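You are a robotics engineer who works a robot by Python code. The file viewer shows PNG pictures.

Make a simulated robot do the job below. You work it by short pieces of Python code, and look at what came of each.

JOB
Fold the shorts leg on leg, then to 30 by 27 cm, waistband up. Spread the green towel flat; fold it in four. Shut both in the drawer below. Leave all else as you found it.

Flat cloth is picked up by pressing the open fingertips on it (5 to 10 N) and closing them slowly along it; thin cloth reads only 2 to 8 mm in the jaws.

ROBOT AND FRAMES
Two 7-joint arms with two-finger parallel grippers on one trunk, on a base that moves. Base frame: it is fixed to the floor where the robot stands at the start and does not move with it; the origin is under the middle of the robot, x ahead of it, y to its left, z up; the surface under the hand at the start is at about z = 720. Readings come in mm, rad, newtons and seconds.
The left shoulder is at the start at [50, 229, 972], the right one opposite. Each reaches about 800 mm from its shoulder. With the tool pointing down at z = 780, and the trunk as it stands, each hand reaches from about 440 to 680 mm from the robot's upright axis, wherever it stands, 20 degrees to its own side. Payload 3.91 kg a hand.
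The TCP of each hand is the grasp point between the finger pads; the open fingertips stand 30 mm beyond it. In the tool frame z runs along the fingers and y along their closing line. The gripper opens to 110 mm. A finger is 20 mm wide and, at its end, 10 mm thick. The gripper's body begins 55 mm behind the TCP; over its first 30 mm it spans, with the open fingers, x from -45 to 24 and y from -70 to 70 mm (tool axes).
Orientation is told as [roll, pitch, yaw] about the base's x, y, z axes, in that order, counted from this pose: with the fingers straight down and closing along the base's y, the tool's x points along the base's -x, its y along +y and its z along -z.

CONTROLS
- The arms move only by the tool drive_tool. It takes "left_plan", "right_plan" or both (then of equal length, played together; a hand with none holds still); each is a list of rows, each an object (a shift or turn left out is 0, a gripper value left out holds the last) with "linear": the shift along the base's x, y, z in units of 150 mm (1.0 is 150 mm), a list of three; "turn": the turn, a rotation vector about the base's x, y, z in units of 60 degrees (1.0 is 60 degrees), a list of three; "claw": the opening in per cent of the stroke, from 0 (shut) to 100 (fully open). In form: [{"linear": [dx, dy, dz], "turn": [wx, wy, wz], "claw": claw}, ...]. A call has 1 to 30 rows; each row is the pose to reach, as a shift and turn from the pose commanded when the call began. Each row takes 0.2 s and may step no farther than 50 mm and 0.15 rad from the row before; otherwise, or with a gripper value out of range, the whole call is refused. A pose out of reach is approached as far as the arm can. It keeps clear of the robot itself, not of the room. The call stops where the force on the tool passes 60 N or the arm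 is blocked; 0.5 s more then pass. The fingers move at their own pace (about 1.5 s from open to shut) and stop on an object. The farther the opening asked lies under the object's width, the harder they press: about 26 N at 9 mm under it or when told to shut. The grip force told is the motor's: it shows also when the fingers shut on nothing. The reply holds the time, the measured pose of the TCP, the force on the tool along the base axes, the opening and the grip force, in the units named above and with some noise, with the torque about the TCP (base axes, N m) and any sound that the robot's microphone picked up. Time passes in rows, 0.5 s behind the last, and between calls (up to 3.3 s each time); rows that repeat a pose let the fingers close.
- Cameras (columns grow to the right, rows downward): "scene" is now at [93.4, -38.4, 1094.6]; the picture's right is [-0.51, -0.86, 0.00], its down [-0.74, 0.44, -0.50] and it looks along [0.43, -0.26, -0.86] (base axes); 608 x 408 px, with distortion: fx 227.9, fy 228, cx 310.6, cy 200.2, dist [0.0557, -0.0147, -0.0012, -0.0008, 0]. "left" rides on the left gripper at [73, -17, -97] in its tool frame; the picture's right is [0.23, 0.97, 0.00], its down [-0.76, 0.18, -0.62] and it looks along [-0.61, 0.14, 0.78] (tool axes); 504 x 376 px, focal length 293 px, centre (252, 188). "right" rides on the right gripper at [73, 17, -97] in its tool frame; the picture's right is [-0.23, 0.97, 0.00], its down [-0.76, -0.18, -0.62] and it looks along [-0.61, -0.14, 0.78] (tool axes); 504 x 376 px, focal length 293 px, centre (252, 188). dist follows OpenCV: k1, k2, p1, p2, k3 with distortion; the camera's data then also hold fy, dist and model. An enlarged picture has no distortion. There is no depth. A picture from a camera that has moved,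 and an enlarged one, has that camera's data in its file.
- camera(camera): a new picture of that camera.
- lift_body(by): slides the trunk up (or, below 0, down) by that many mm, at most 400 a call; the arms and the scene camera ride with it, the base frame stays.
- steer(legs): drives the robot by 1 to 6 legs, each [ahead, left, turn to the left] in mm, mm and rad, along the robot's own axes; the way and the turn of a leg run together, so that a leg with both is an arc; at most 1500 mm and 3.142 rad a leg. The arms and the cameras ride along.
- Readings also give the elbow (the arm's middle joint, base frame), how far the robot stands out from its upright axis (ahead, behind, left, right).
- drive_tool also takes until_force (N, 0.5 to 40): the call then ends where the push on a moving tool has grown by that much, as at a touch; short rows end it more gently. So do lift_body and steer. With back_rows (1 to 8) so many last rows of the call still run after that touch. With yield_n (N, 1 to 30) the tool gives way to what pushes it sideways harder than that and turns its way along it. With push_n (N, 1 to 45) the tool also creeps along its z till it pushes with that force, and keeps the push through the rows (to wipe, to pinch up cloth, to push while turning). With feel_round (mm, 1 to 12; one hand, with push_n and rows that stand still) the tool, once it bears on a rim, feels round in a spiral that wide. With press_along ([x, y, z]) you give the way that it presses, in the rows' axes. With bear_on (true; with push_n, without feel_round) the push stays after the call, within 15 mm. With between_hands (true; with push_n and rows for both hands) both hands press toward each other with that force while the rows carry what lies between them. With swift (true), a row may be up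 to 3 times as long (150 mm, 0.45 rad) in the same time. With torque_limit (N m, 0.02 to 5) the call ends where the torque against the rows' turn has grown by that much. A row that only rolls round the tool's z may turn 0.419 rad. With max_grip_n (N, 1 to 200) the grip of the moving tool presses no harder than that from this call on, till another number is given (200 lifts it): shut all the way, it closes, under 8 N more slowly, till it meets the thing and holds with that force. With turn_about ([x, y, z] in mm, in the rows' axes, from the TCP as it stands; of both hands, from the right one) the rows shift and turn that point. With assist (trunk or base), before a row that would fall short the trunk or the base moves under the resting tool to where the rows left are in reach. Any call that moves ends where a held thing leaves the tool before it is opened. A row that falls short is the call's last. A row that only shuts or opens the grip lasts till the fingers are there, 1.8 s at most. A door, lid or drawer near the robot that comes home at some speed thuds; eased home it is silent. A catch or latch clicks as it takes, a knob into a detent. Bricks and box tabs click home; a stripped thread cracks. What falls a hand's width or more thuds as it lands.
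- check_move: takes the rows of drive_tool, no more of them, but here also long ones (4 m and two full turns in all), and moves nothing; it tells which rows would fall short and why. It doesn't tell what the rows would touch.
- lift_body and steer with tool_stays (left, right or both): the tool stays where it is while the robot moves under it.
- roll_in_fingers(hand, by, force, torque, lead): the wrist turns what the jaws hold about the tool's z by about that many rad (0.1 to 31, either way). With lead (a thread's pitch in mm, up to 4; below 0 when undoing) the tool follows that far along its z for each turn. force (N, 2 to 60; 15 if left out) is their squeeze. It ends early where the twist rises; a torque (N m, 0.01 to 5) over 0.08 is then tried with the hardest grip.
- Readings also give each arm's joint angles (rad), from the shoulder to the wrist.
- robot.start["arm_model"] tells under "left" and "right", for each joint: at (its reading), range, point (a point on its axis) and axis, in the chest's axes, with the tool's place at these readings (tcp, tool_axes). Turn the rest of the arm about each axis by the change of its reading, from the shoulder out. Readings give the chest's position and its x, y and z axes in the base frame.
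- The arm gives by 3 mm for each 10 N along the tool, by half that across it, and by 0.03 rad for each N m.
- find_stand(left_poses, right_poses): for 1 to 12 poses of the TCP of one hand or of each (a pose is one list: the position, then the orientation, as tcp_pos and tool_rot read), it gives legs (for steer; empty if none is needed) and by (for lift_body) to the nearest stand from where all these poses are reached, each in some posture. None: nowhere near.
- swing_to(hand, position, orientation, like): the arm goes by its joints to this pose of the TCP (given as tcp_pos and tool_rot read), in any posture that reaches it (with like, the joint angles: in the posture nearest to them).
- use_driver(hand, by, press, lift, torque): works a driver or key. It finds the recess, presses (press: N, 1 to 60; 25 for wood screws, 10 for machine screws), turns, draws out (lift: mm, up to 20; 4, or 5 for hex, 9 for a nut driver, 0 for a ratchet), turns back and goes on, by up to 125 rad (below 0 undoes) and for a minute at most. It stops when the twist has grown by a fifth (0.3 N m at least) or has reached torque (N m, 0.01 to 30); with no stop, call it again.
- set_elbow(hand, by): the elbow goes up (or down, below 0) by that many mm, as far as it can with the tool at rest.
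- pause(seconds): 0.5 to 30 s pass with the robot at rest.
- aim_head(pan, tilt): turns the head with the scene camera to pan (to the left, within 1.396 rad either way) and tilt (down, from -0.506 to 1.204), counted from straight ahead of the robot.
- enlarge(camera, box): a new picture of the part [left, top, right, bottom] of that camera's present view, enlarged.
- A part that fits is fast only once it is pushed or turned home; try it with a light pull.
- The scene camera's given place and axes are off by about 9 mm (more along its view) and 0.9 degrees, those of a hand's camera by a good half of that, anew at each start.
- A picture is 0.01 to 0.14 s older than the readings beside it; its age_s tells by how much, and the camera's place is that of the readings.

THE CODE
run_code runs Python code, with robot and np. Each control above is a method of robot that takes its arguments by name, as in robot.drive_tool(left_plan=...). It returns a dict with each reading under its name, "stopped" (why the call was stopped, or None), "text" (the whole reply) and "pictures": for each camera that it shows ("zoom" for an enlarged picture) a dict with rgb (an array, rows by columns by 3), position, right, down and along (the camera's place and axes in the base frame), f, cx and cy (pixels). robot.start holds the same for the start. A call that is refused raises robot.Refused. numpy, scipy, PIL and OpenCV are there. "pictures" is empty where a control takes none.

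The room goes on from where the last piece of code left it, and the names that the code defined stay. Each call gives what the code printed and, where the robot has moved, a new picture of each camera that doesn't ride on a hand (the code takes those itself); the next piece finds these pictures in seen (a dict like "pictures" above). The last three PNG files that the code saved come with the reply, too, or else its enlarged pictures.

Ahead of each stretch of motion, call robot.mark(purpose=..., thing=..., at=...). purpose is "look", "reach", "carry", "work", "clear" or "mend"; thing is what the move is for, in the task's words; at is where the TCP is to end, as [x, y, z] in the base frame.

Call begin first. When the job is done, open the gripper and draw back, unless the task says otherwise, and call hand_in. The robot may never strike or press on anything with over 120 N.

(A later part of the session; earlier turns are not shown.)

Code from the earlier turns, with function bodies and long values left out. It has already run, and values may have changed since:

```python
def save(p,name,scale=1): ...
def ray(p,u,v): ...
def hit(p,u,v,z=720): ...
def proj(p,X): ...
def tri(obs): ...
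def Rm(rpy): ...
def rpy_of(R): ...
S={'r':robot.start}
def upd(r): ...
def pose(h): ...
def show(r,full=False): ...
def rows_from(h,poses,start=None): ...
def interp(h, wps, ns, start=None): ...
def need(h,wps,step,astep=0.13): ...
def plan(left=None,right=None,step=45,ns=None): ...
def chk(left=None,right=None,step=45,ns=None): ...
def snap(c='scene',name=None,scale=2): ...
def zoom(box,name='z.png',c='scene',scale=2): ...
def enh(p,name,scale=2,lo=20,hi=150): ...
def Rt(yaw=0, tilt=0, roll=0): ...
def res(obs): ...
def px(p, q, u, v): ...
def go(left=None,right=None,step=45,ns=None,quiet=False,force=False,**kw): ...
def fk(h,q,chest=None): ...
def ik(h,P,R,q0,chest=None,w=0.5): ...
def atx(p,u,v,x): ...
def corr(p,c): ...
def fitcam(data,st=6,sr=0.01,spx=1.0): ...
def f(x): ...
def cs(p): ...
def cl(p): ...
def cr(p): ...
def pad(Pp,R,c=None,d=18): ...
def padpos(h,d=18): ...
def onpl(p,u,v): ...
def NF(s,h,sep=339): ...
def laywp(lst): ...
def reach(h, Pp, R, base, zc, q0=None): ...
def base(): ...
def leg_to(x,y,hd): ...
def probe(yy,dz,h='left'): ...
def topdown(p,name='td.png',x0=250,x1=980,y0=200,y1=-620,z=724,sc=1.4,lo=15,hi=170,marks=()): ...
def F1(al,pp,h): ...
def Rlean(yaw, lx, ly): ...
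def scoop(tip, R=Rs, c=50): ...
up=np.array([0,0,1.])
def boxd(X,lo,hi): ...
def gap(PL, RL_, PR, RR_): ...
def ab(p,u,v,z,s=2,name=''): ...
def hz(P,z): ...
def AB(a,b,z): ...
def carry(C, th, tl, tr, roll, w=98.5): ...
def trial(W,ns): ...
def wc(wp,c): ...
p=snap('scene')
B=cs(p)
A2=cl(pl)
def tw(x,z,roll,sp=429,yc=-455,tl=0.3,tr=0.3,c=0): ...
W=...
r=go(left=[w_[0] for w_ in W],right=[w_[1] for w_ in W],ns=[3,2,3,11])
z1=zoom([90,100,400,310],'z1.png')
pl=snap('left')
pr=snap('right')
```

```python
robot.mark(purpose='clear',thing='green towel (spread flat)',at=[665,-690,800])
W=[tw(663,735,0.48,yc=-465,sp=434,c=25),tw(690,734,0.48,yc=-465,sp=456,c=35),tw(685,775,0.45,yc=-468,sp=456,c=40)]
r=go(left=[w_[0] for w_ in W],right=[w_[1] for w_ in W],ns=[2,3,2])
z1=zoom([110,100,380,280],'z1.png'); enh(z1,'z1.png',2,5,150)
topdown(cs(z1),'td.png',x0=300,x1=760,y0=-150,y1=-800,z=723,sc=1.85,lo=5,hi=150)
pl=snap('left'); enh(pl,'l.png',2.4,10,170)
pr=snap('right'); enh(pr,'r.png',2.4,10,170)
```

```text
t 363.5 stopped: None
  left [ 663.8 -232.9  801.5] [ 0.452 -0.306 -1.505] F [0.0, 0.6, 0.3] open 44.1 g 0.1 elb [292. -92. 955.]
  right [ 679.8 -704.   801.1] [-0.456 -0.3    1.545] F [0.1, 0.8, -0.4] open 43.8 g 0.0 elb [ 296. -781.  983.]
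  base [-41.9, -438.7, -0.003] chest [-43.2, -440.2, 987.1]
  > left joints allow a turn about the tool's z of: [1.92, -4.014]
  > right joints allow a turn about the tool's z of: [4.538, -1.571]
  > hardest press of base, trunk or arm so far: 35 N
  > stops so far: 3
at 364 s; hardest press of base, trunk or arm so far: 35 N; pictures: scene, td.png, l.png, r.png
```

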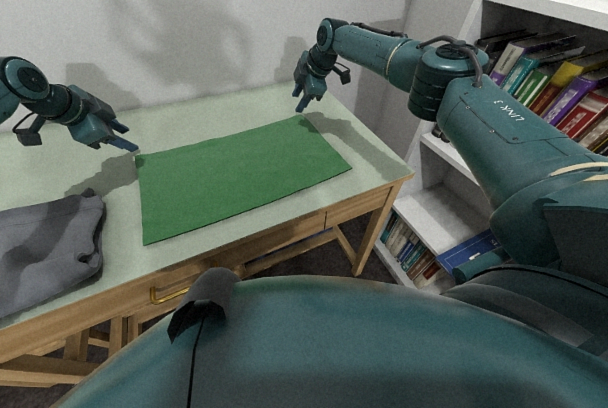

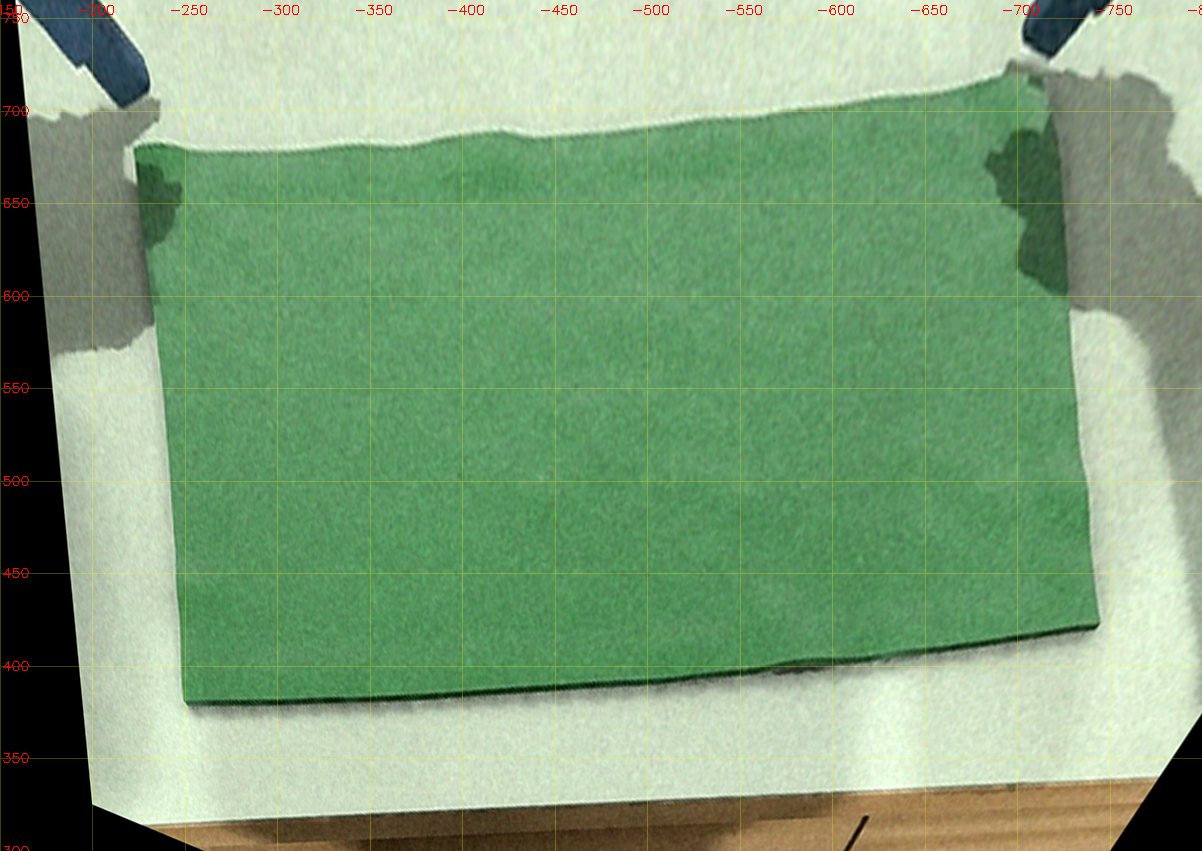

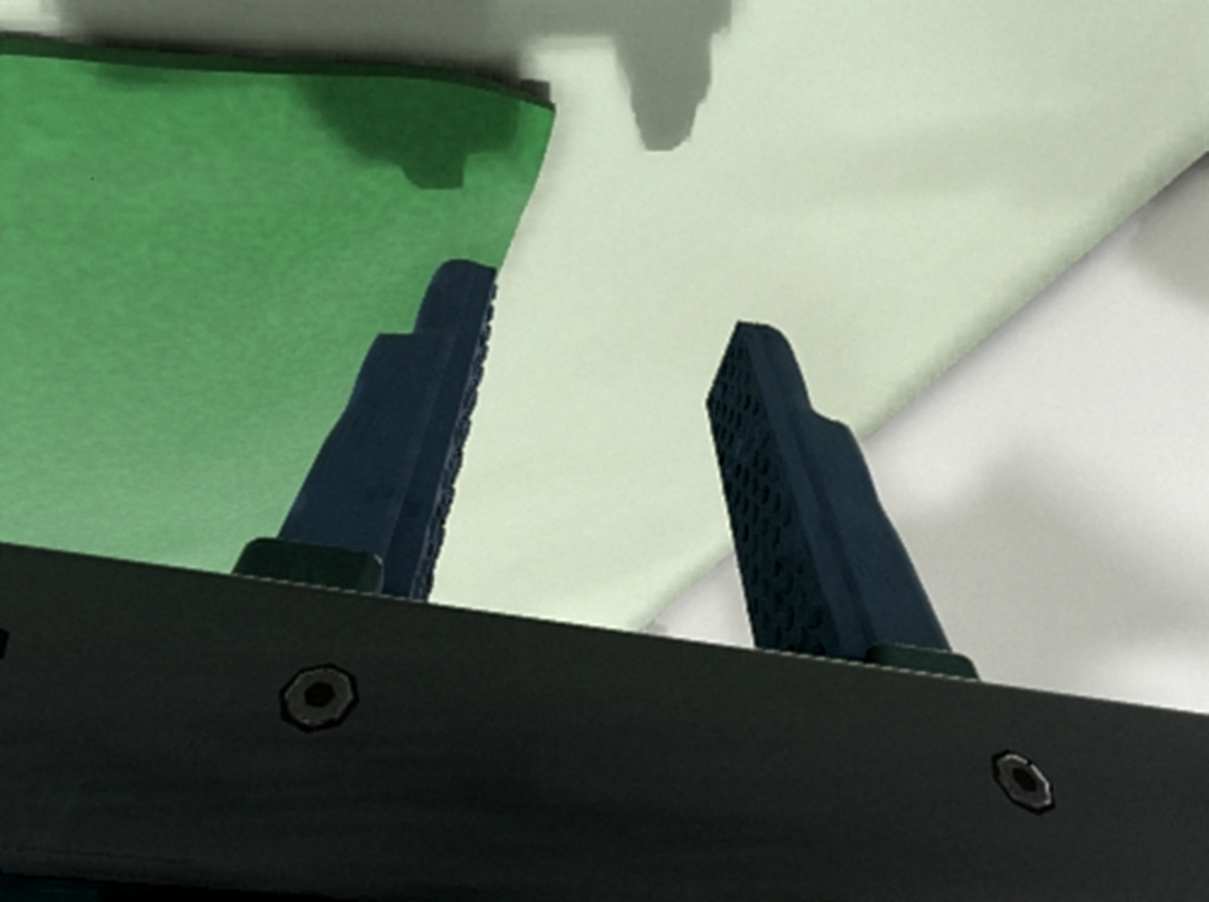

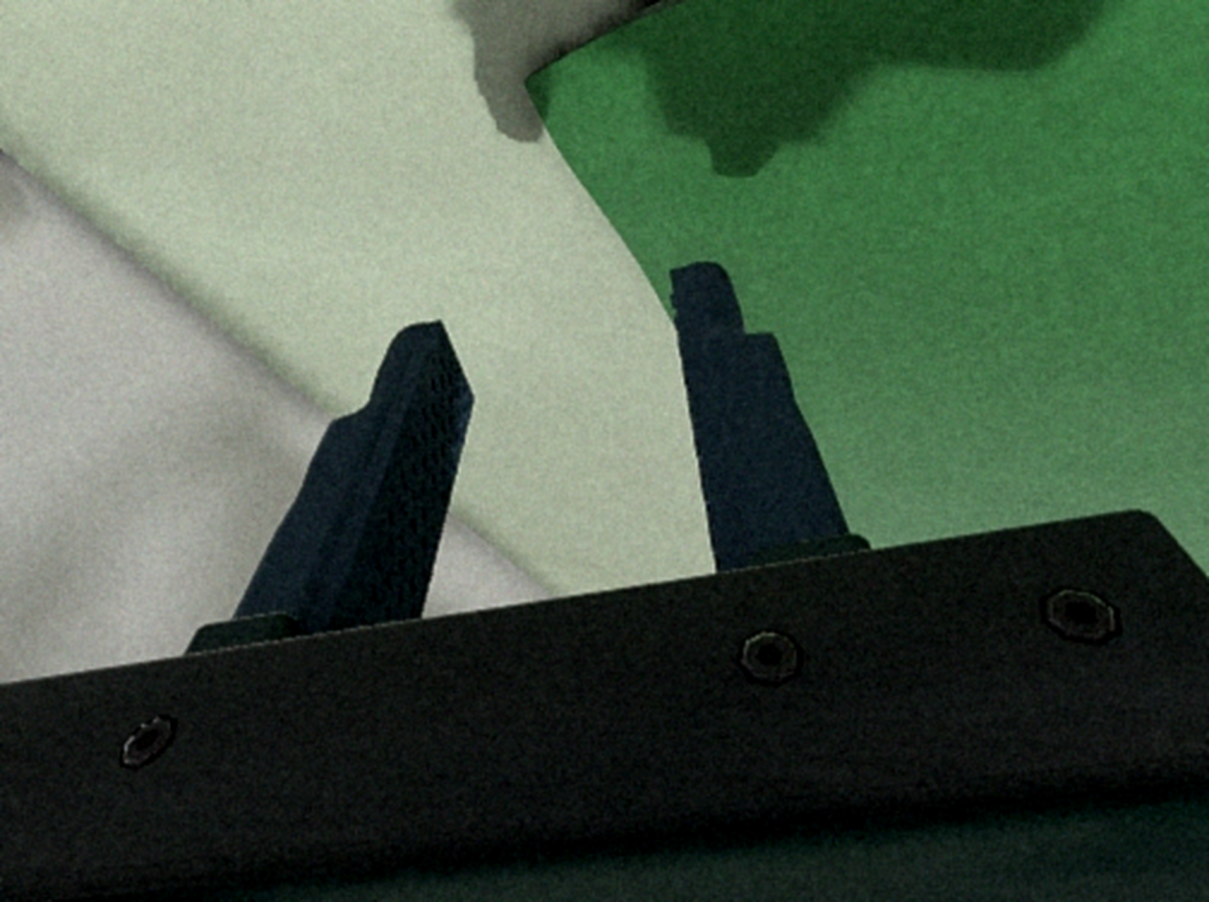

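```python
A2=cl(pl);C2=cr(pr);B=cs(z1)
print('FL',hit(A2,555/2.4,108/2.4,726).round(1),hit(A2,0,53/2.4,724).round(1))
print('FR',hit(C2,526/2.4,80/2.4,724).round(1),hit(C2,675/2.4,320/2.4,724).round(1),hit(C2,680/2.4,0,724).round(1))
TFL=hit(A2,555/2.4,108/2.4,726); TFR=hit(C2,526/2.4,80/2.4,724)
ex=np.array([0.9965,0.083,0]); ey=np.array([-0.083,0.9965,0])
dL=(ex+ey)/2**.5; dR=(ex-ey)/2**.5
gL=hz(TFL-dL*11,725); gR=hz(TFR-dR*11,725)
RgL=Rt(-0.70,0.5,-0.08); RgR=Rt(0.80,0.5,0.08)
b=base()
for bx in (b[0],15):
    print(reach('left',gL-RgL[:,2]*12,RgL,(bx,b[1],0),987,q0=S['r']['left_joint angles']),reach('right',gR-RgR[:,2]*12,RgR,(bx,b[1],0),987,q0=S['r']['right_joint angles']))
```

```text
FL [ 677.  -224.8  726. ] [ 588.  -234.6  724. ]
FR [ 715.  -720.1  724. ] [ 703.9 -643.3  724. ] [ 675.9 -729.1  724. ]
(np.float64(0.0), array([ 1.37,  0.34, -1.25,  0.52,  1.61, -1.16, -0.64])) (np.float64(32.9), array([ 1.45,  0.26, -1.52,  0.13,  2.01, -1.14, -1.06]))
(np.float64(0.0), array([ 1.32,  0.63, -1.32,  1.08,  1.57, -1.1 , -0.34])) (np.float64(0.0), array([ 1.47,  0.48, -1.63,  0.51,  2.05, -1.16, -0.9 ]))
at 364 s; hardest press of base, trunk or arm so far: 35 N; pictures: none, as the robot has not moved
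```

```python
robot.mark(purpose='reach',thing='green towel (far corners)',at=pad(gR,RgR,40,30)[0].round().tolist())
r=upd(robot.steer(legs=[leg_to(20,-445,0.0)])); show(r)
if not r['stopped']:
    r=go(left=[pad(gL+up*35,RgL,40,30),pad(gL+up*8,RgL,40,30)],right=[pad(gR+up*35,RgR,40,30),pad(gR+up*8,RgR,40,30)],ns=[7,2])
pl=snap('left'); enh(pl,'l.png',2.4,10,170)
pr=snap('right'); enh(pr,'r.png',2.4,10,170)
```

```text
t 364.7 stopped: None
  left [ 723.3 -236.9  801.2] [ 0.452 -0.305 -1.499] F [-0.2, 0.4, 0.5] open 44.1 g 0.1 elb [351. -97. 955.]
  right [ 741.5 -706.8  800.9] [-0.455 -0.3    1.55 ] F [-0.2, 0.9, -0.4] open 43.8 g 0.0 elb [ 358. -785.  983.]
  base [16.2, -448.3, 0.003] chest [17.4, -446.6, 987.1]
  > hardest press of base, trunk or arm so far: 35 N
  > stops so far: 3
t 367.4 stopped: None
  left [ 660.6 -221.9  759.1] [-0.084 -0.501 -0.7  ] F [0.0, 0.5, 0.3] open 44.1 g 0.0 elb [319. -46. 927.]
  right [ 698.8 -724.5  758.9] [ 0.077 -0.504  0.803] F [0.1, 0.9, -0.5] open 43.8 g 0.0 elb [ 347. -809.  958.]
  base [16.6, -448.3, 0.003] chest [17.6, -446.8, 986.2]
  > left joints allow a turn about the tool's z of: [2.618, -3.316]
  > right joints allow a turn about the tool's z of: [4.014, -2.094]
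  > hardest press of base, trunk or arm so far: 35 N
  > stops so far: 3
at 367 s; hardest press of base, trunk or arm so far: 35 N; pictures: scene, l.png, r.png
```

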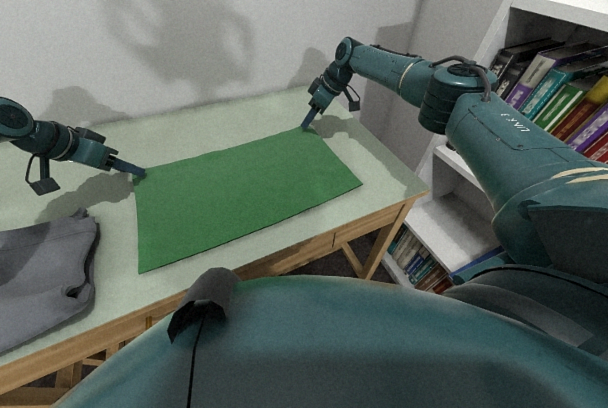

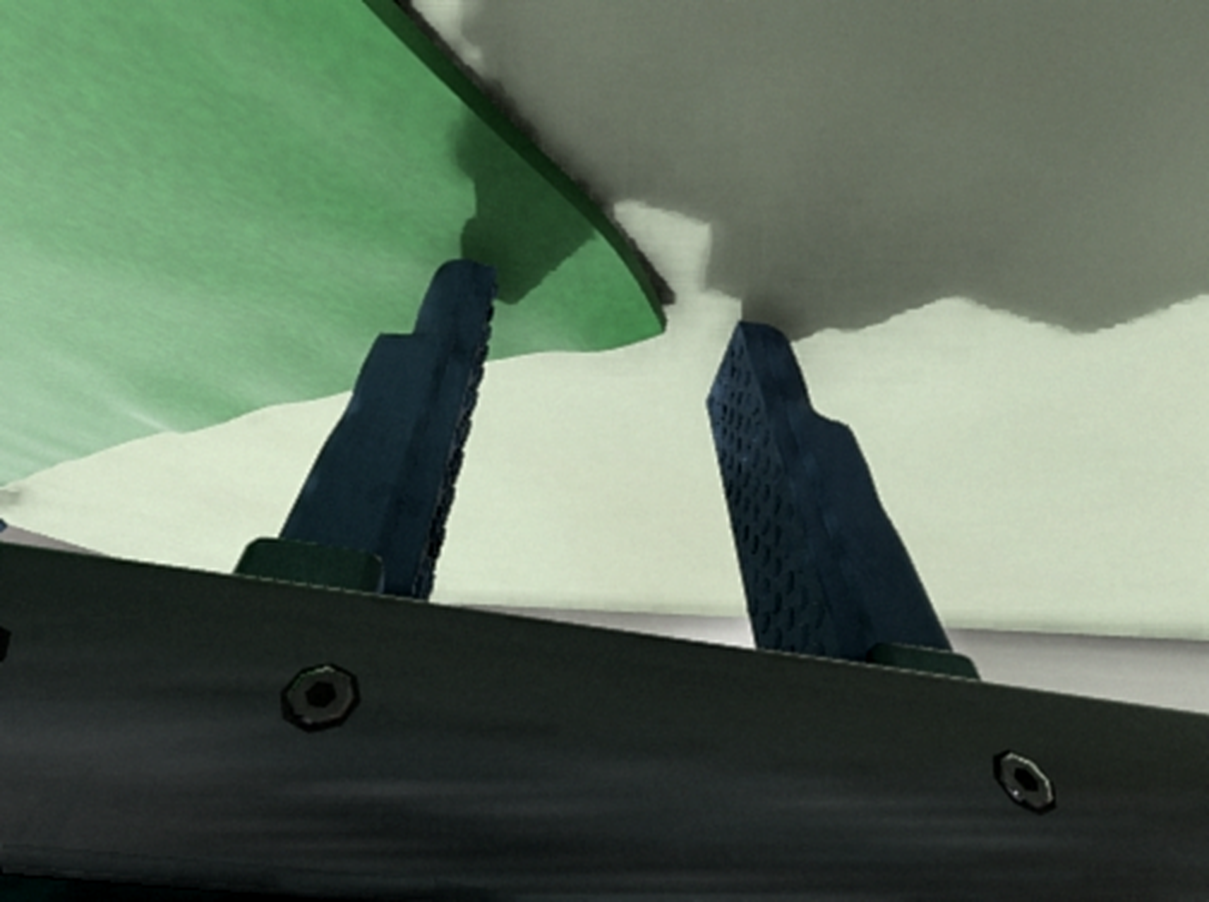

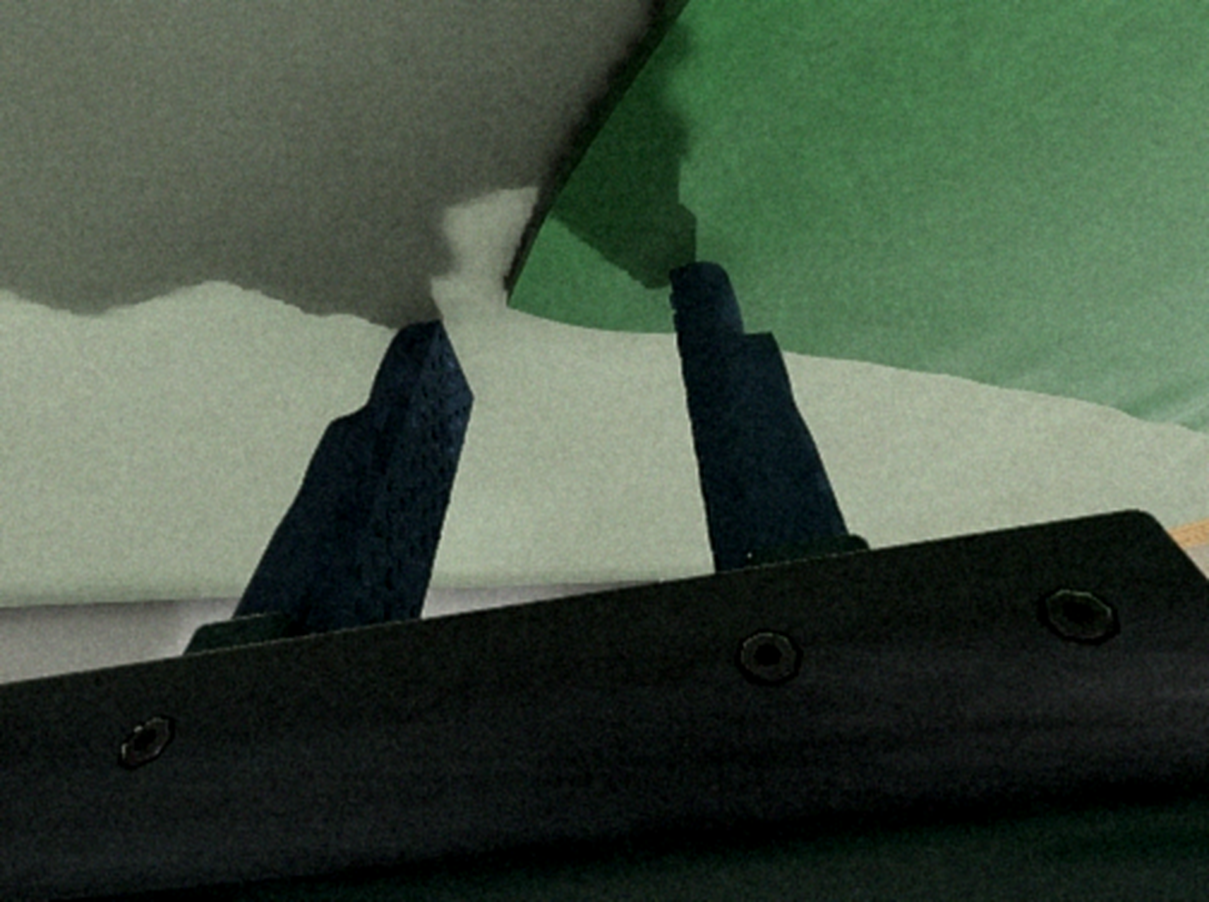

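```python
r=go(left=[pad(gL+up*1.5,RgL,40,30)],right=[pad(gR+up*0.5,RgR,40,30)],ns=[1],quiet=True)
def closing(d,n=(0,0,5,11,16,16),c0=40):
    return [{'linear':(-d*s/150).tolist(),'claw':(c0 if i<3 else 0)} for i,s in enumerate(n)]
if not r['stopped']:
    r=upd(robot.drive_tool(left_plan=closing(dL),right_plan=closing(dR),push_n=6)); show(r)
print(padpos('left',30),padpos('right',30))
zl=zoom([170,50,330,170],'zl.png',c='left'); enh(zl,'zl.png',2.4,5,150)
zr=zoom([150,50,310,170],'zr.png',c='right'); enh(zr,'zr.png',2.4,5,120)
z1=zoom([110,100,380,290],'z1.png')
topdown(cs(z1),'td.png',x0=300,x1=760,y0=-150,y1=-800,z=723,sc=1.85,lo=5,hi=150)
```

```text
t 370.0 stopped: None
  left [ 649.9 -237.3  753.6] [-0.082 -0.504 -0.694] F [-1.2, -0.8, 6.3] open 4.8 g 7.0 elb [316. -44. 922.]
  right [ 688.4 -712.1  749.6] [ 0.085 -0.503  0.794] F [-0.1, 0.6, 6.7] open 4.2 g 25.9 elb [ 341. -821.  954.]
  base [16.5, -448.3, 0.003] chest [16.4, -446.7, 986.4]
  > left joints allow a turn about the tool's z of: [2.618, -3.316]
  > right joints allow a turn about the tool's z of: [3.84, -2.269]
  > hardest press of base, trunk or arm so far: 35 N
  > stops so far: 3
[ 659.42768797 -248.42447763  727.41853405] [ 696.68463884 -700.0383041   723.4106844 ]
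at 370 s; hardest press of base, trunk or arm so far: 35 N; pictures: scene, zr.png, z1.png, td.png
```

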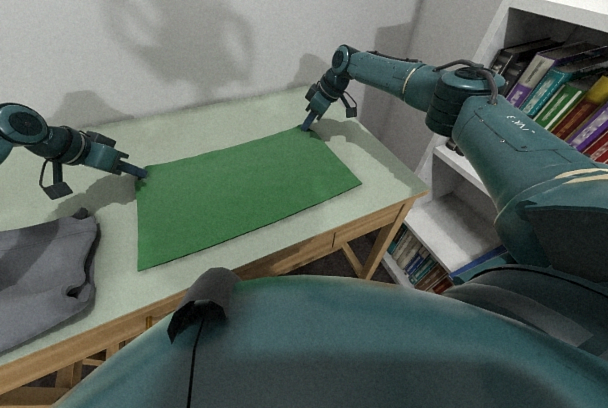

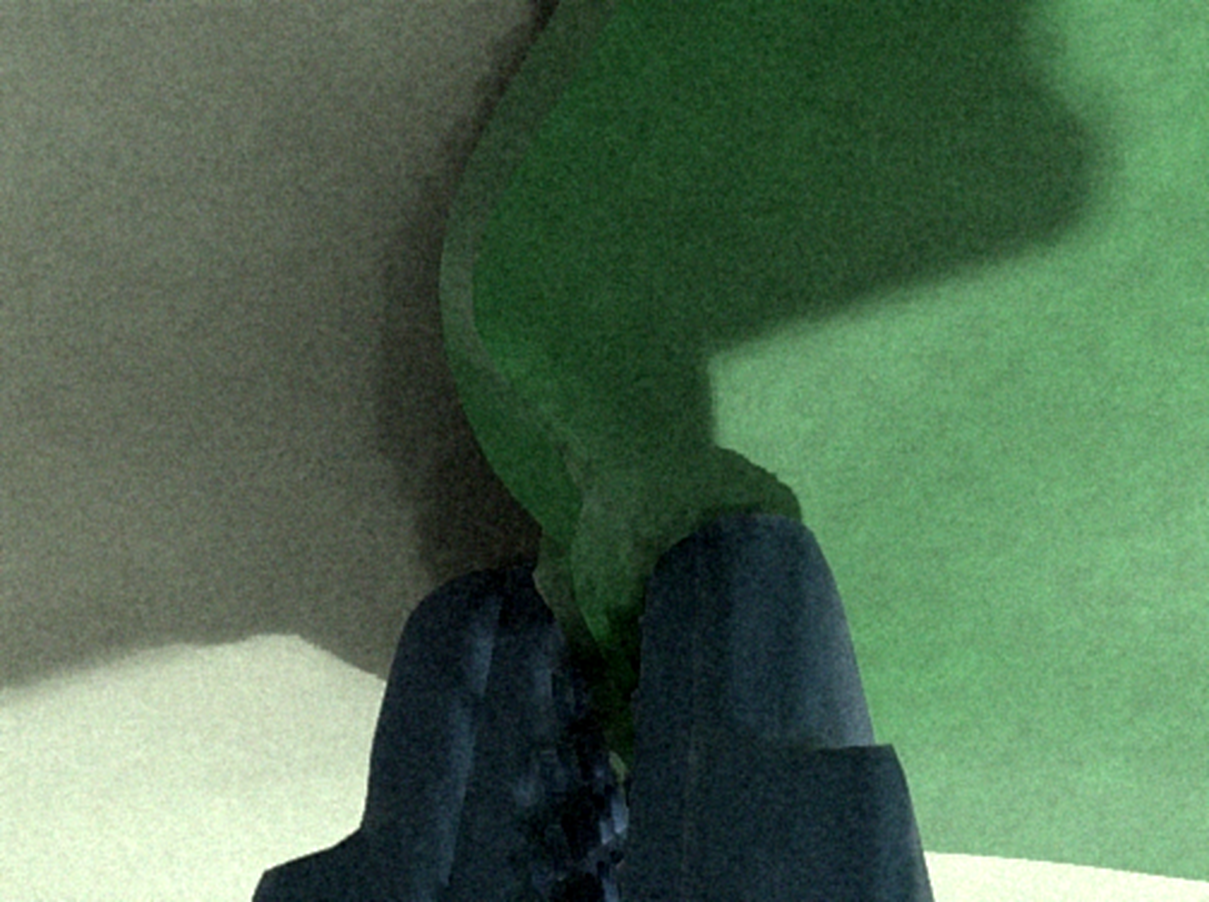

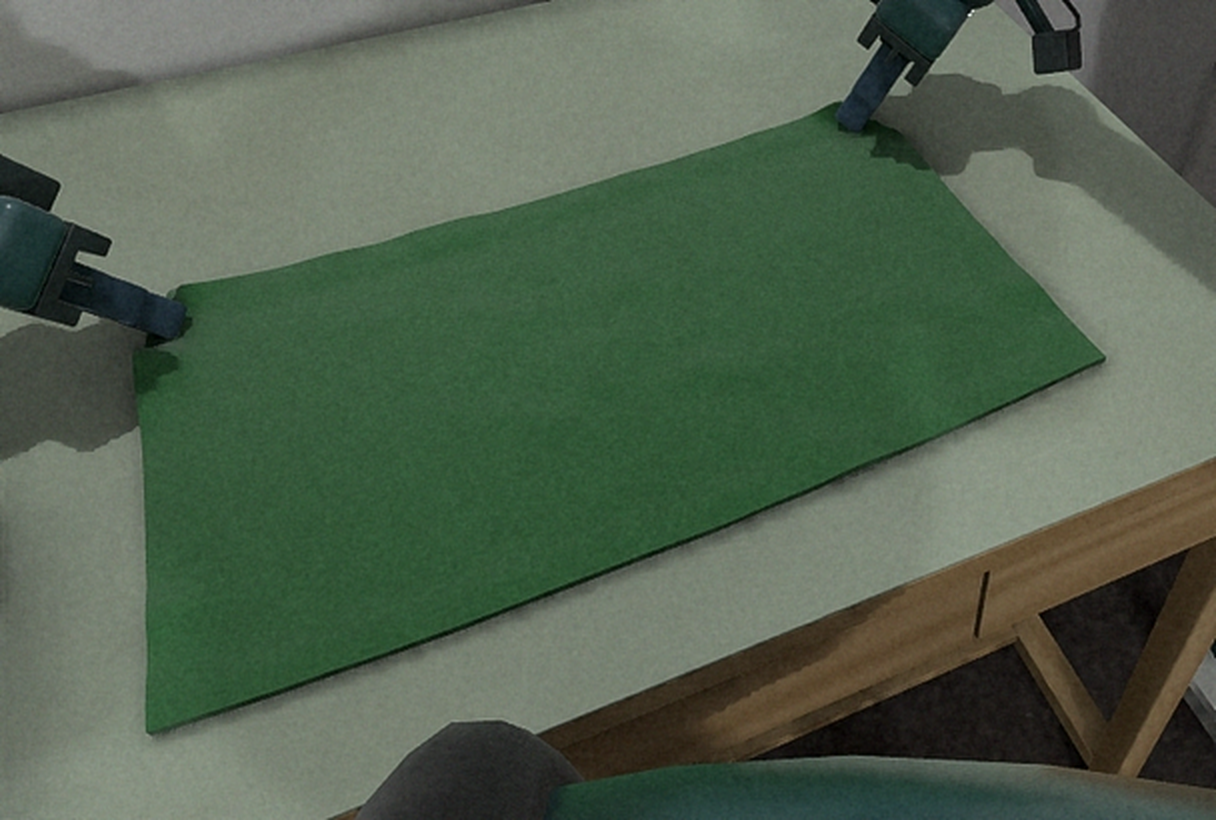

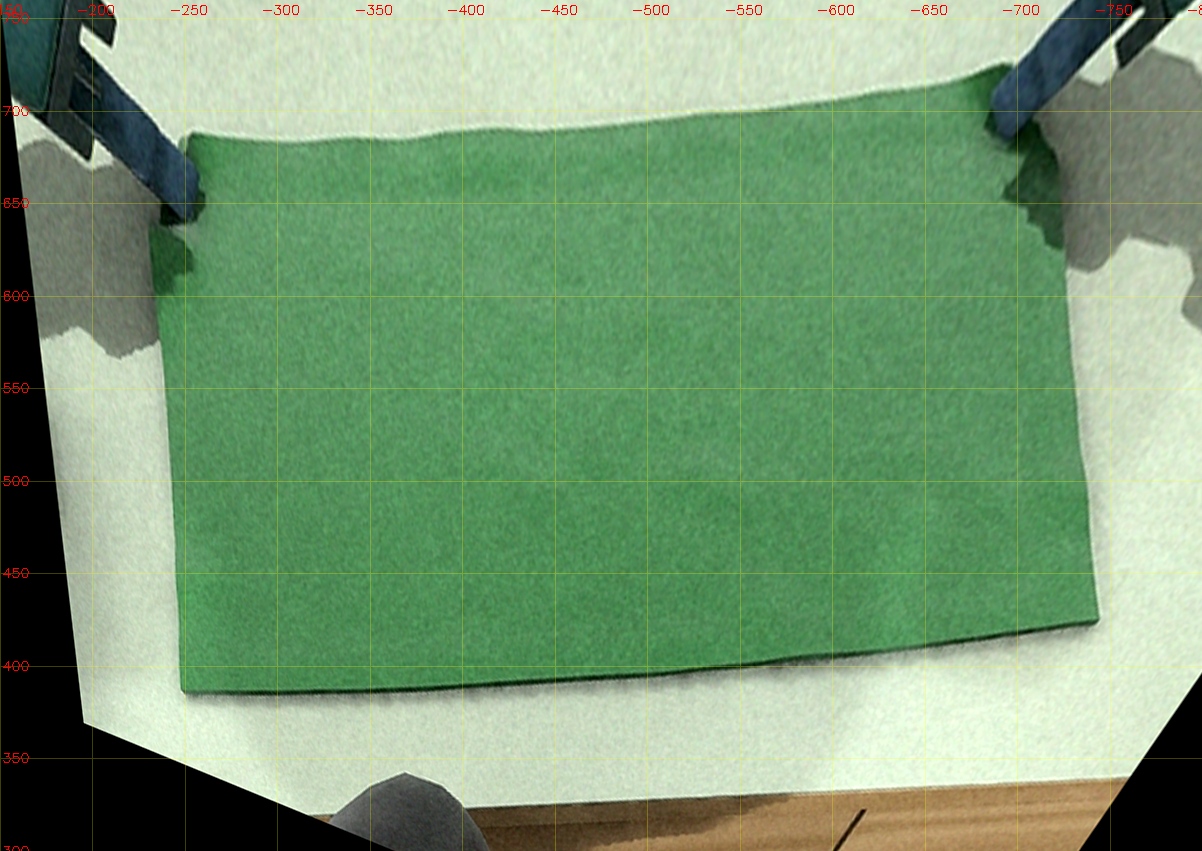

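```python
GL=hz(padpos('left',30),725); GR=hz(padpos('right',30),725)
def f1(s,h,k,c=0,wide=0):
    # k: 0..1 progress of the hand's turn
    yl=-0.70-1.45*k; yr=0.80+1.5*k
    lx=0.39*(1-k)-0.1*k; ly=0.33*(1-k)+0.1*k
    return pad(GL-ex*s+up*h+ey*wide,Rlean(yl,lx,-ly),c,30),pad(GR-ex*s+up*h-ey*wide,Rlean(yr,lx,ly),c,30)
W=[f1(8,25,0.06),f1(126,118,0.5,wide=1),f1(238,30,0.93,wide=2),f1(254,15,1,wide=2)]
ns=[2,7,7,2]
t=chk(left=[w_[0] for w_ in W],right=[w_[1] for w_ in W],ns=ns)['text']
if 'every row' in t:
    robot.mark(purpose='work',thing='green towel (first fold)',at=W[-1][1][0].round().tolist())
    r=go(left=[w_[0] for w_ in W],right=[w_[1] for w_ in W],ns=ns)
    z1=zoom([110,100,380,290],'z1.png'); enh(z1,'z1.png',2,5,150)
    pl=snap('left'); enh(pl,'l.png',2.4,10,170)
    pr=snap('right'); enh(pr,'r.png',2.4,10,170)
```

```text
every row is in reach
t 374.1 stopped: None
  left [ 409.9 -263.   765.5] [-0.026 -0.136 -2.156] F [0.5, 0.0, 1.6] open 4.2 g 5.7 elb [272.  13. 950.]
  right [ 445.7 -726.5  764.8] [ 0.005 -0.139  2.299] F [0.3, 1.0, -0.1] open 3.9 g 26.2 elb [ 236. -937.  996.]
  base [16.6, -448.3, 0.003] chest [17.4, -446.8, 986.7]
  > left joints allow a turn about the tool's z of: [1.92, -4.014]
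  > right joints allow a turn about the tool's z of: [4.538, -1.396]
  > hardest press of base, trunk or arm so far: 35 N
  > stops so far: 3
at 374 s; hardest press of base, trunk or arm so far: 35 N; pictures: scene, z1.png, l.png, r.png
```

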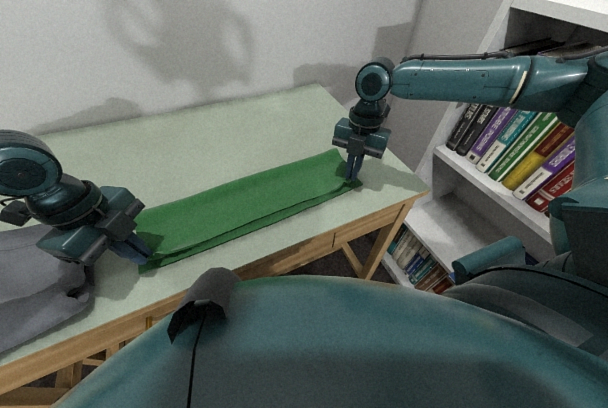

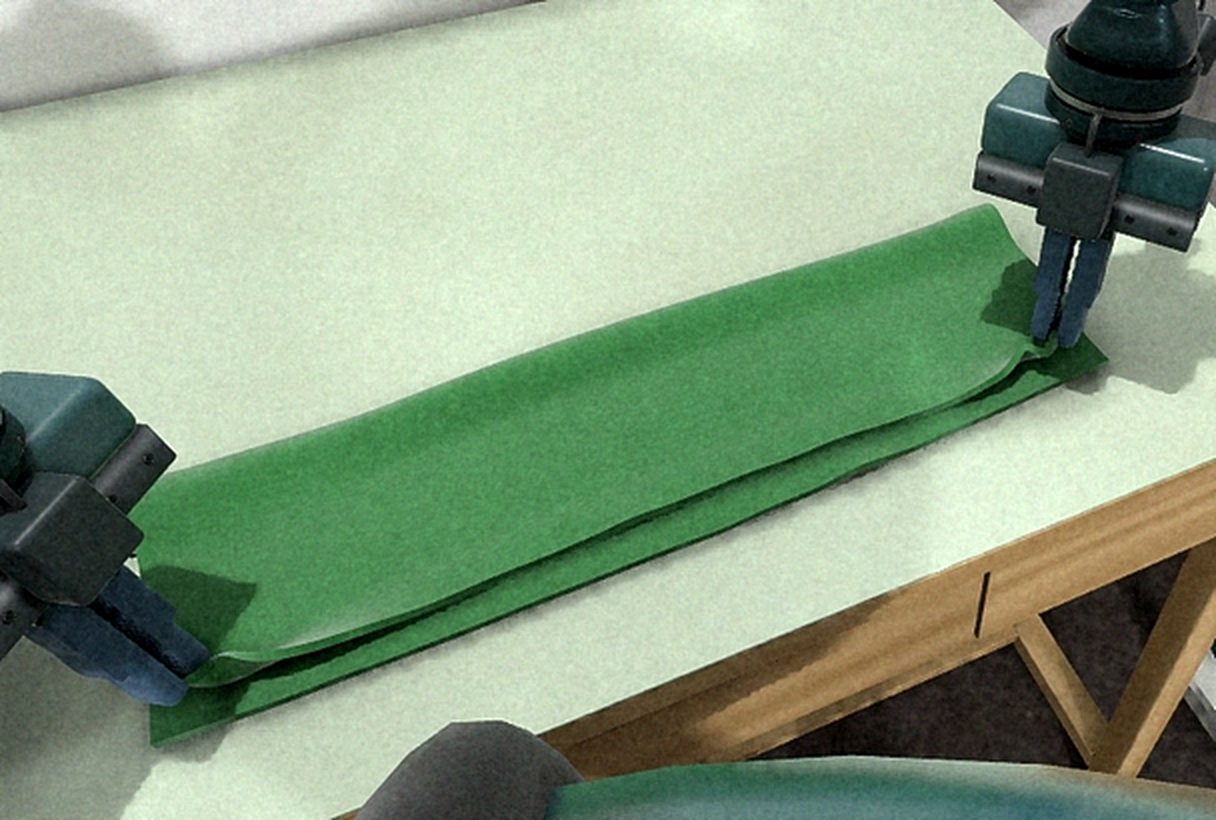

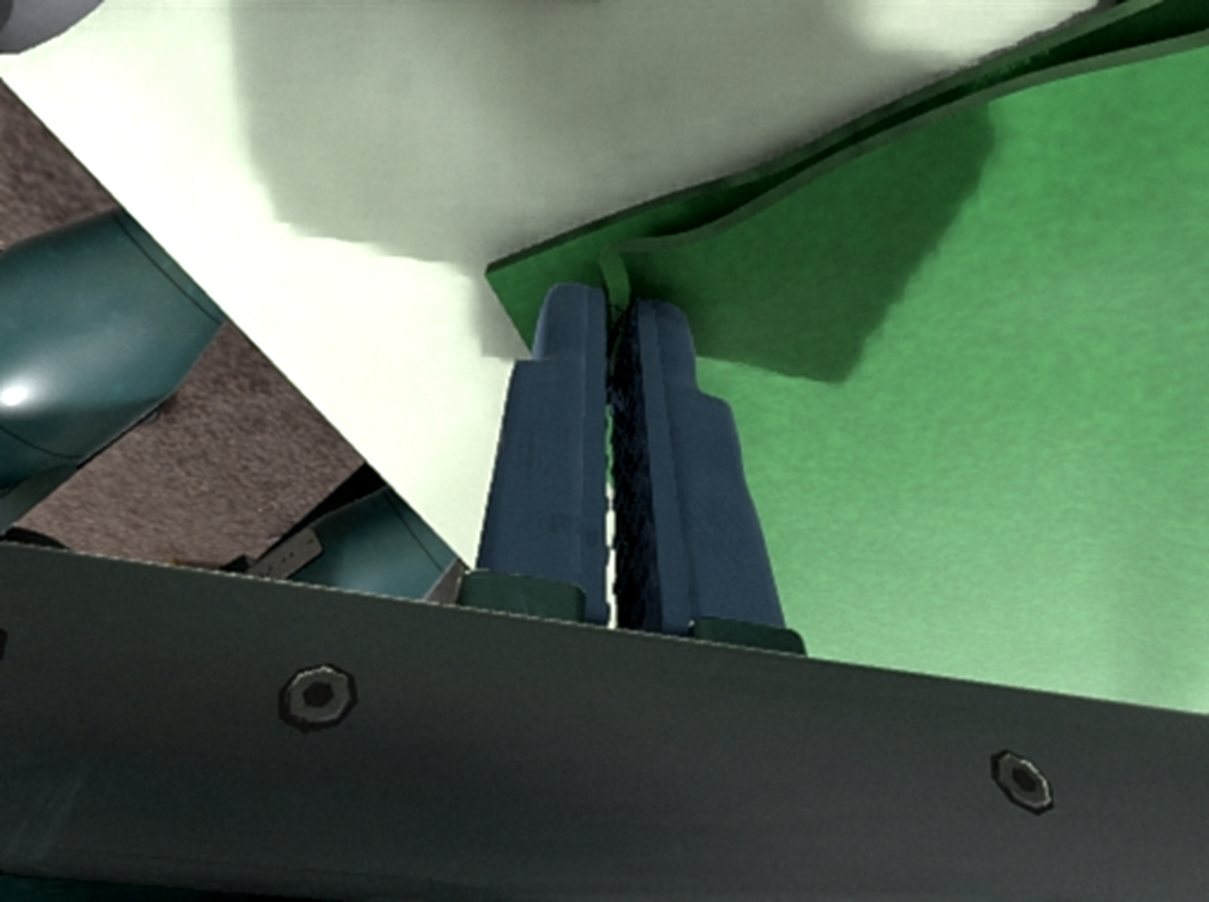

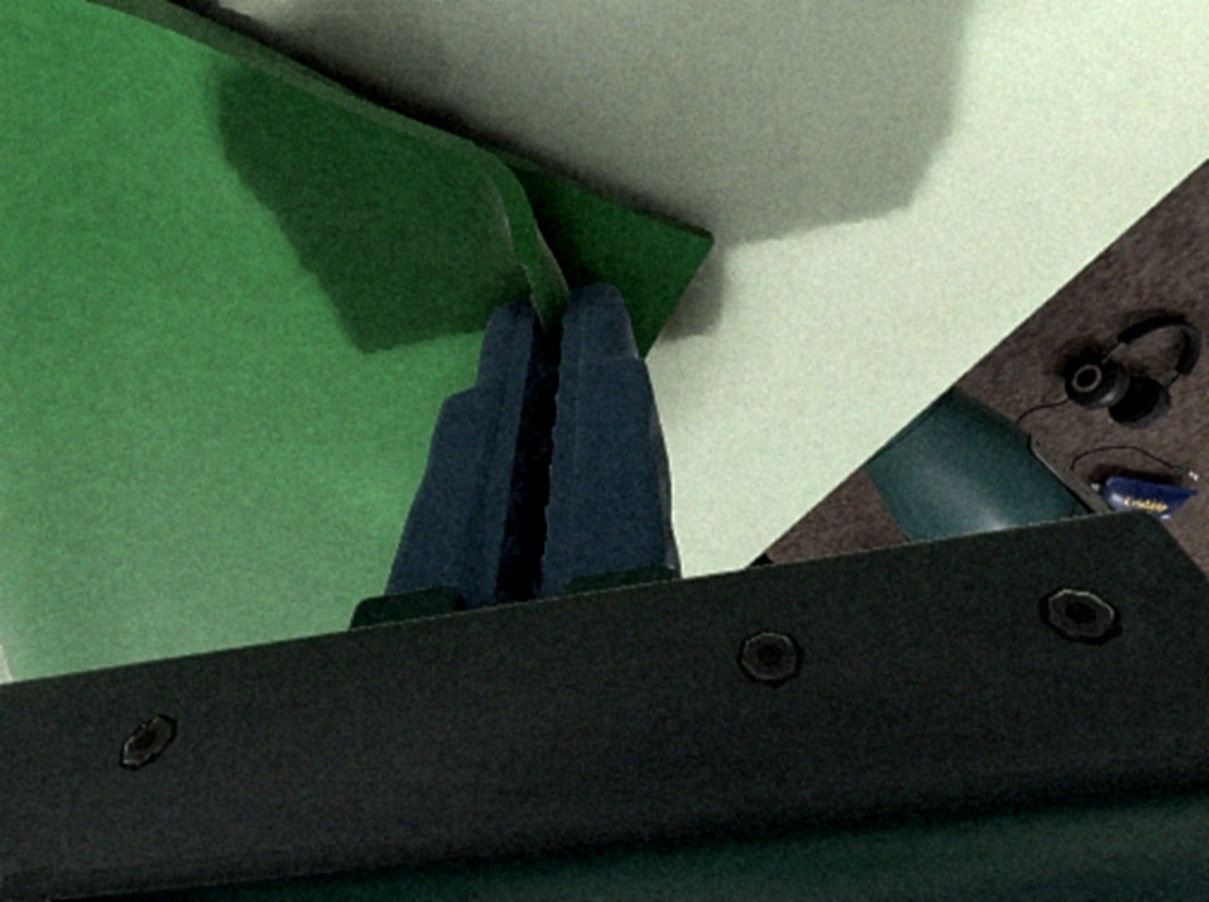

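```python
W=[f1(262,14,1,wide=3),f1(263,14,1,30,wide=3),f1(276,15,1,40,wide=14),f1(274,70,0.85,40,wide=14)]
r=go(left=[W[0][0]],right=[W[0][1]],ns=[1],quiet=True)
robot.mark(purpose='clear',thing='green towel',at=W[-1][1][0].round().tolist())
r=go(left=[w_[0] for w_ in W[1:]],right=[w_[1] for w_ in W[1:]],ns=[2,2,3])
z1=zoom([110,100,380,290],'z1.png'); enh(z1,'z1.png',2,5,150)
topdown(cs(z1),'td.png',x0=300,x1=660,y0=-150,y1=-800,z=727,sc=1.85,lo=5,hi=150)
pl=snap('left'); enh(pl,'l.png',2.4,10,170)
pr=snap('right'); enh(pr,'r.png',2.4,10,170)
```

```text
t 376.6 stopped: None
  left [ 386.2 -253.4  825.2] [ 0.016 -0.135 -1.932] F [0.0, 0.5, 0.3] open 43.5 g 0.1 elb [250.  33. 971.]
  right [ 425.6 -740.9  824.7] [-0.046 -0.133  2.073] F [0.3, 0.2, -0.3] open 43.5 g 0.0 elb [ 197. -957. 1011.]
  base [16.6, -448.3, 0.003] chest [17.7, -446.8, 985.8]
  > left joints allow a turn about the tool's z of: [2.094, -3.665]
  > right joints allow a turn about the tool's z of: [4.363, -1.571]
  > hardest press of base, trunk or arm so far: 35 N
  > stops so far: 3
at 377 s; hardest press of base, trunk or arm so far: 35 N; pictures: scene, td.png, l.png, r.png
```

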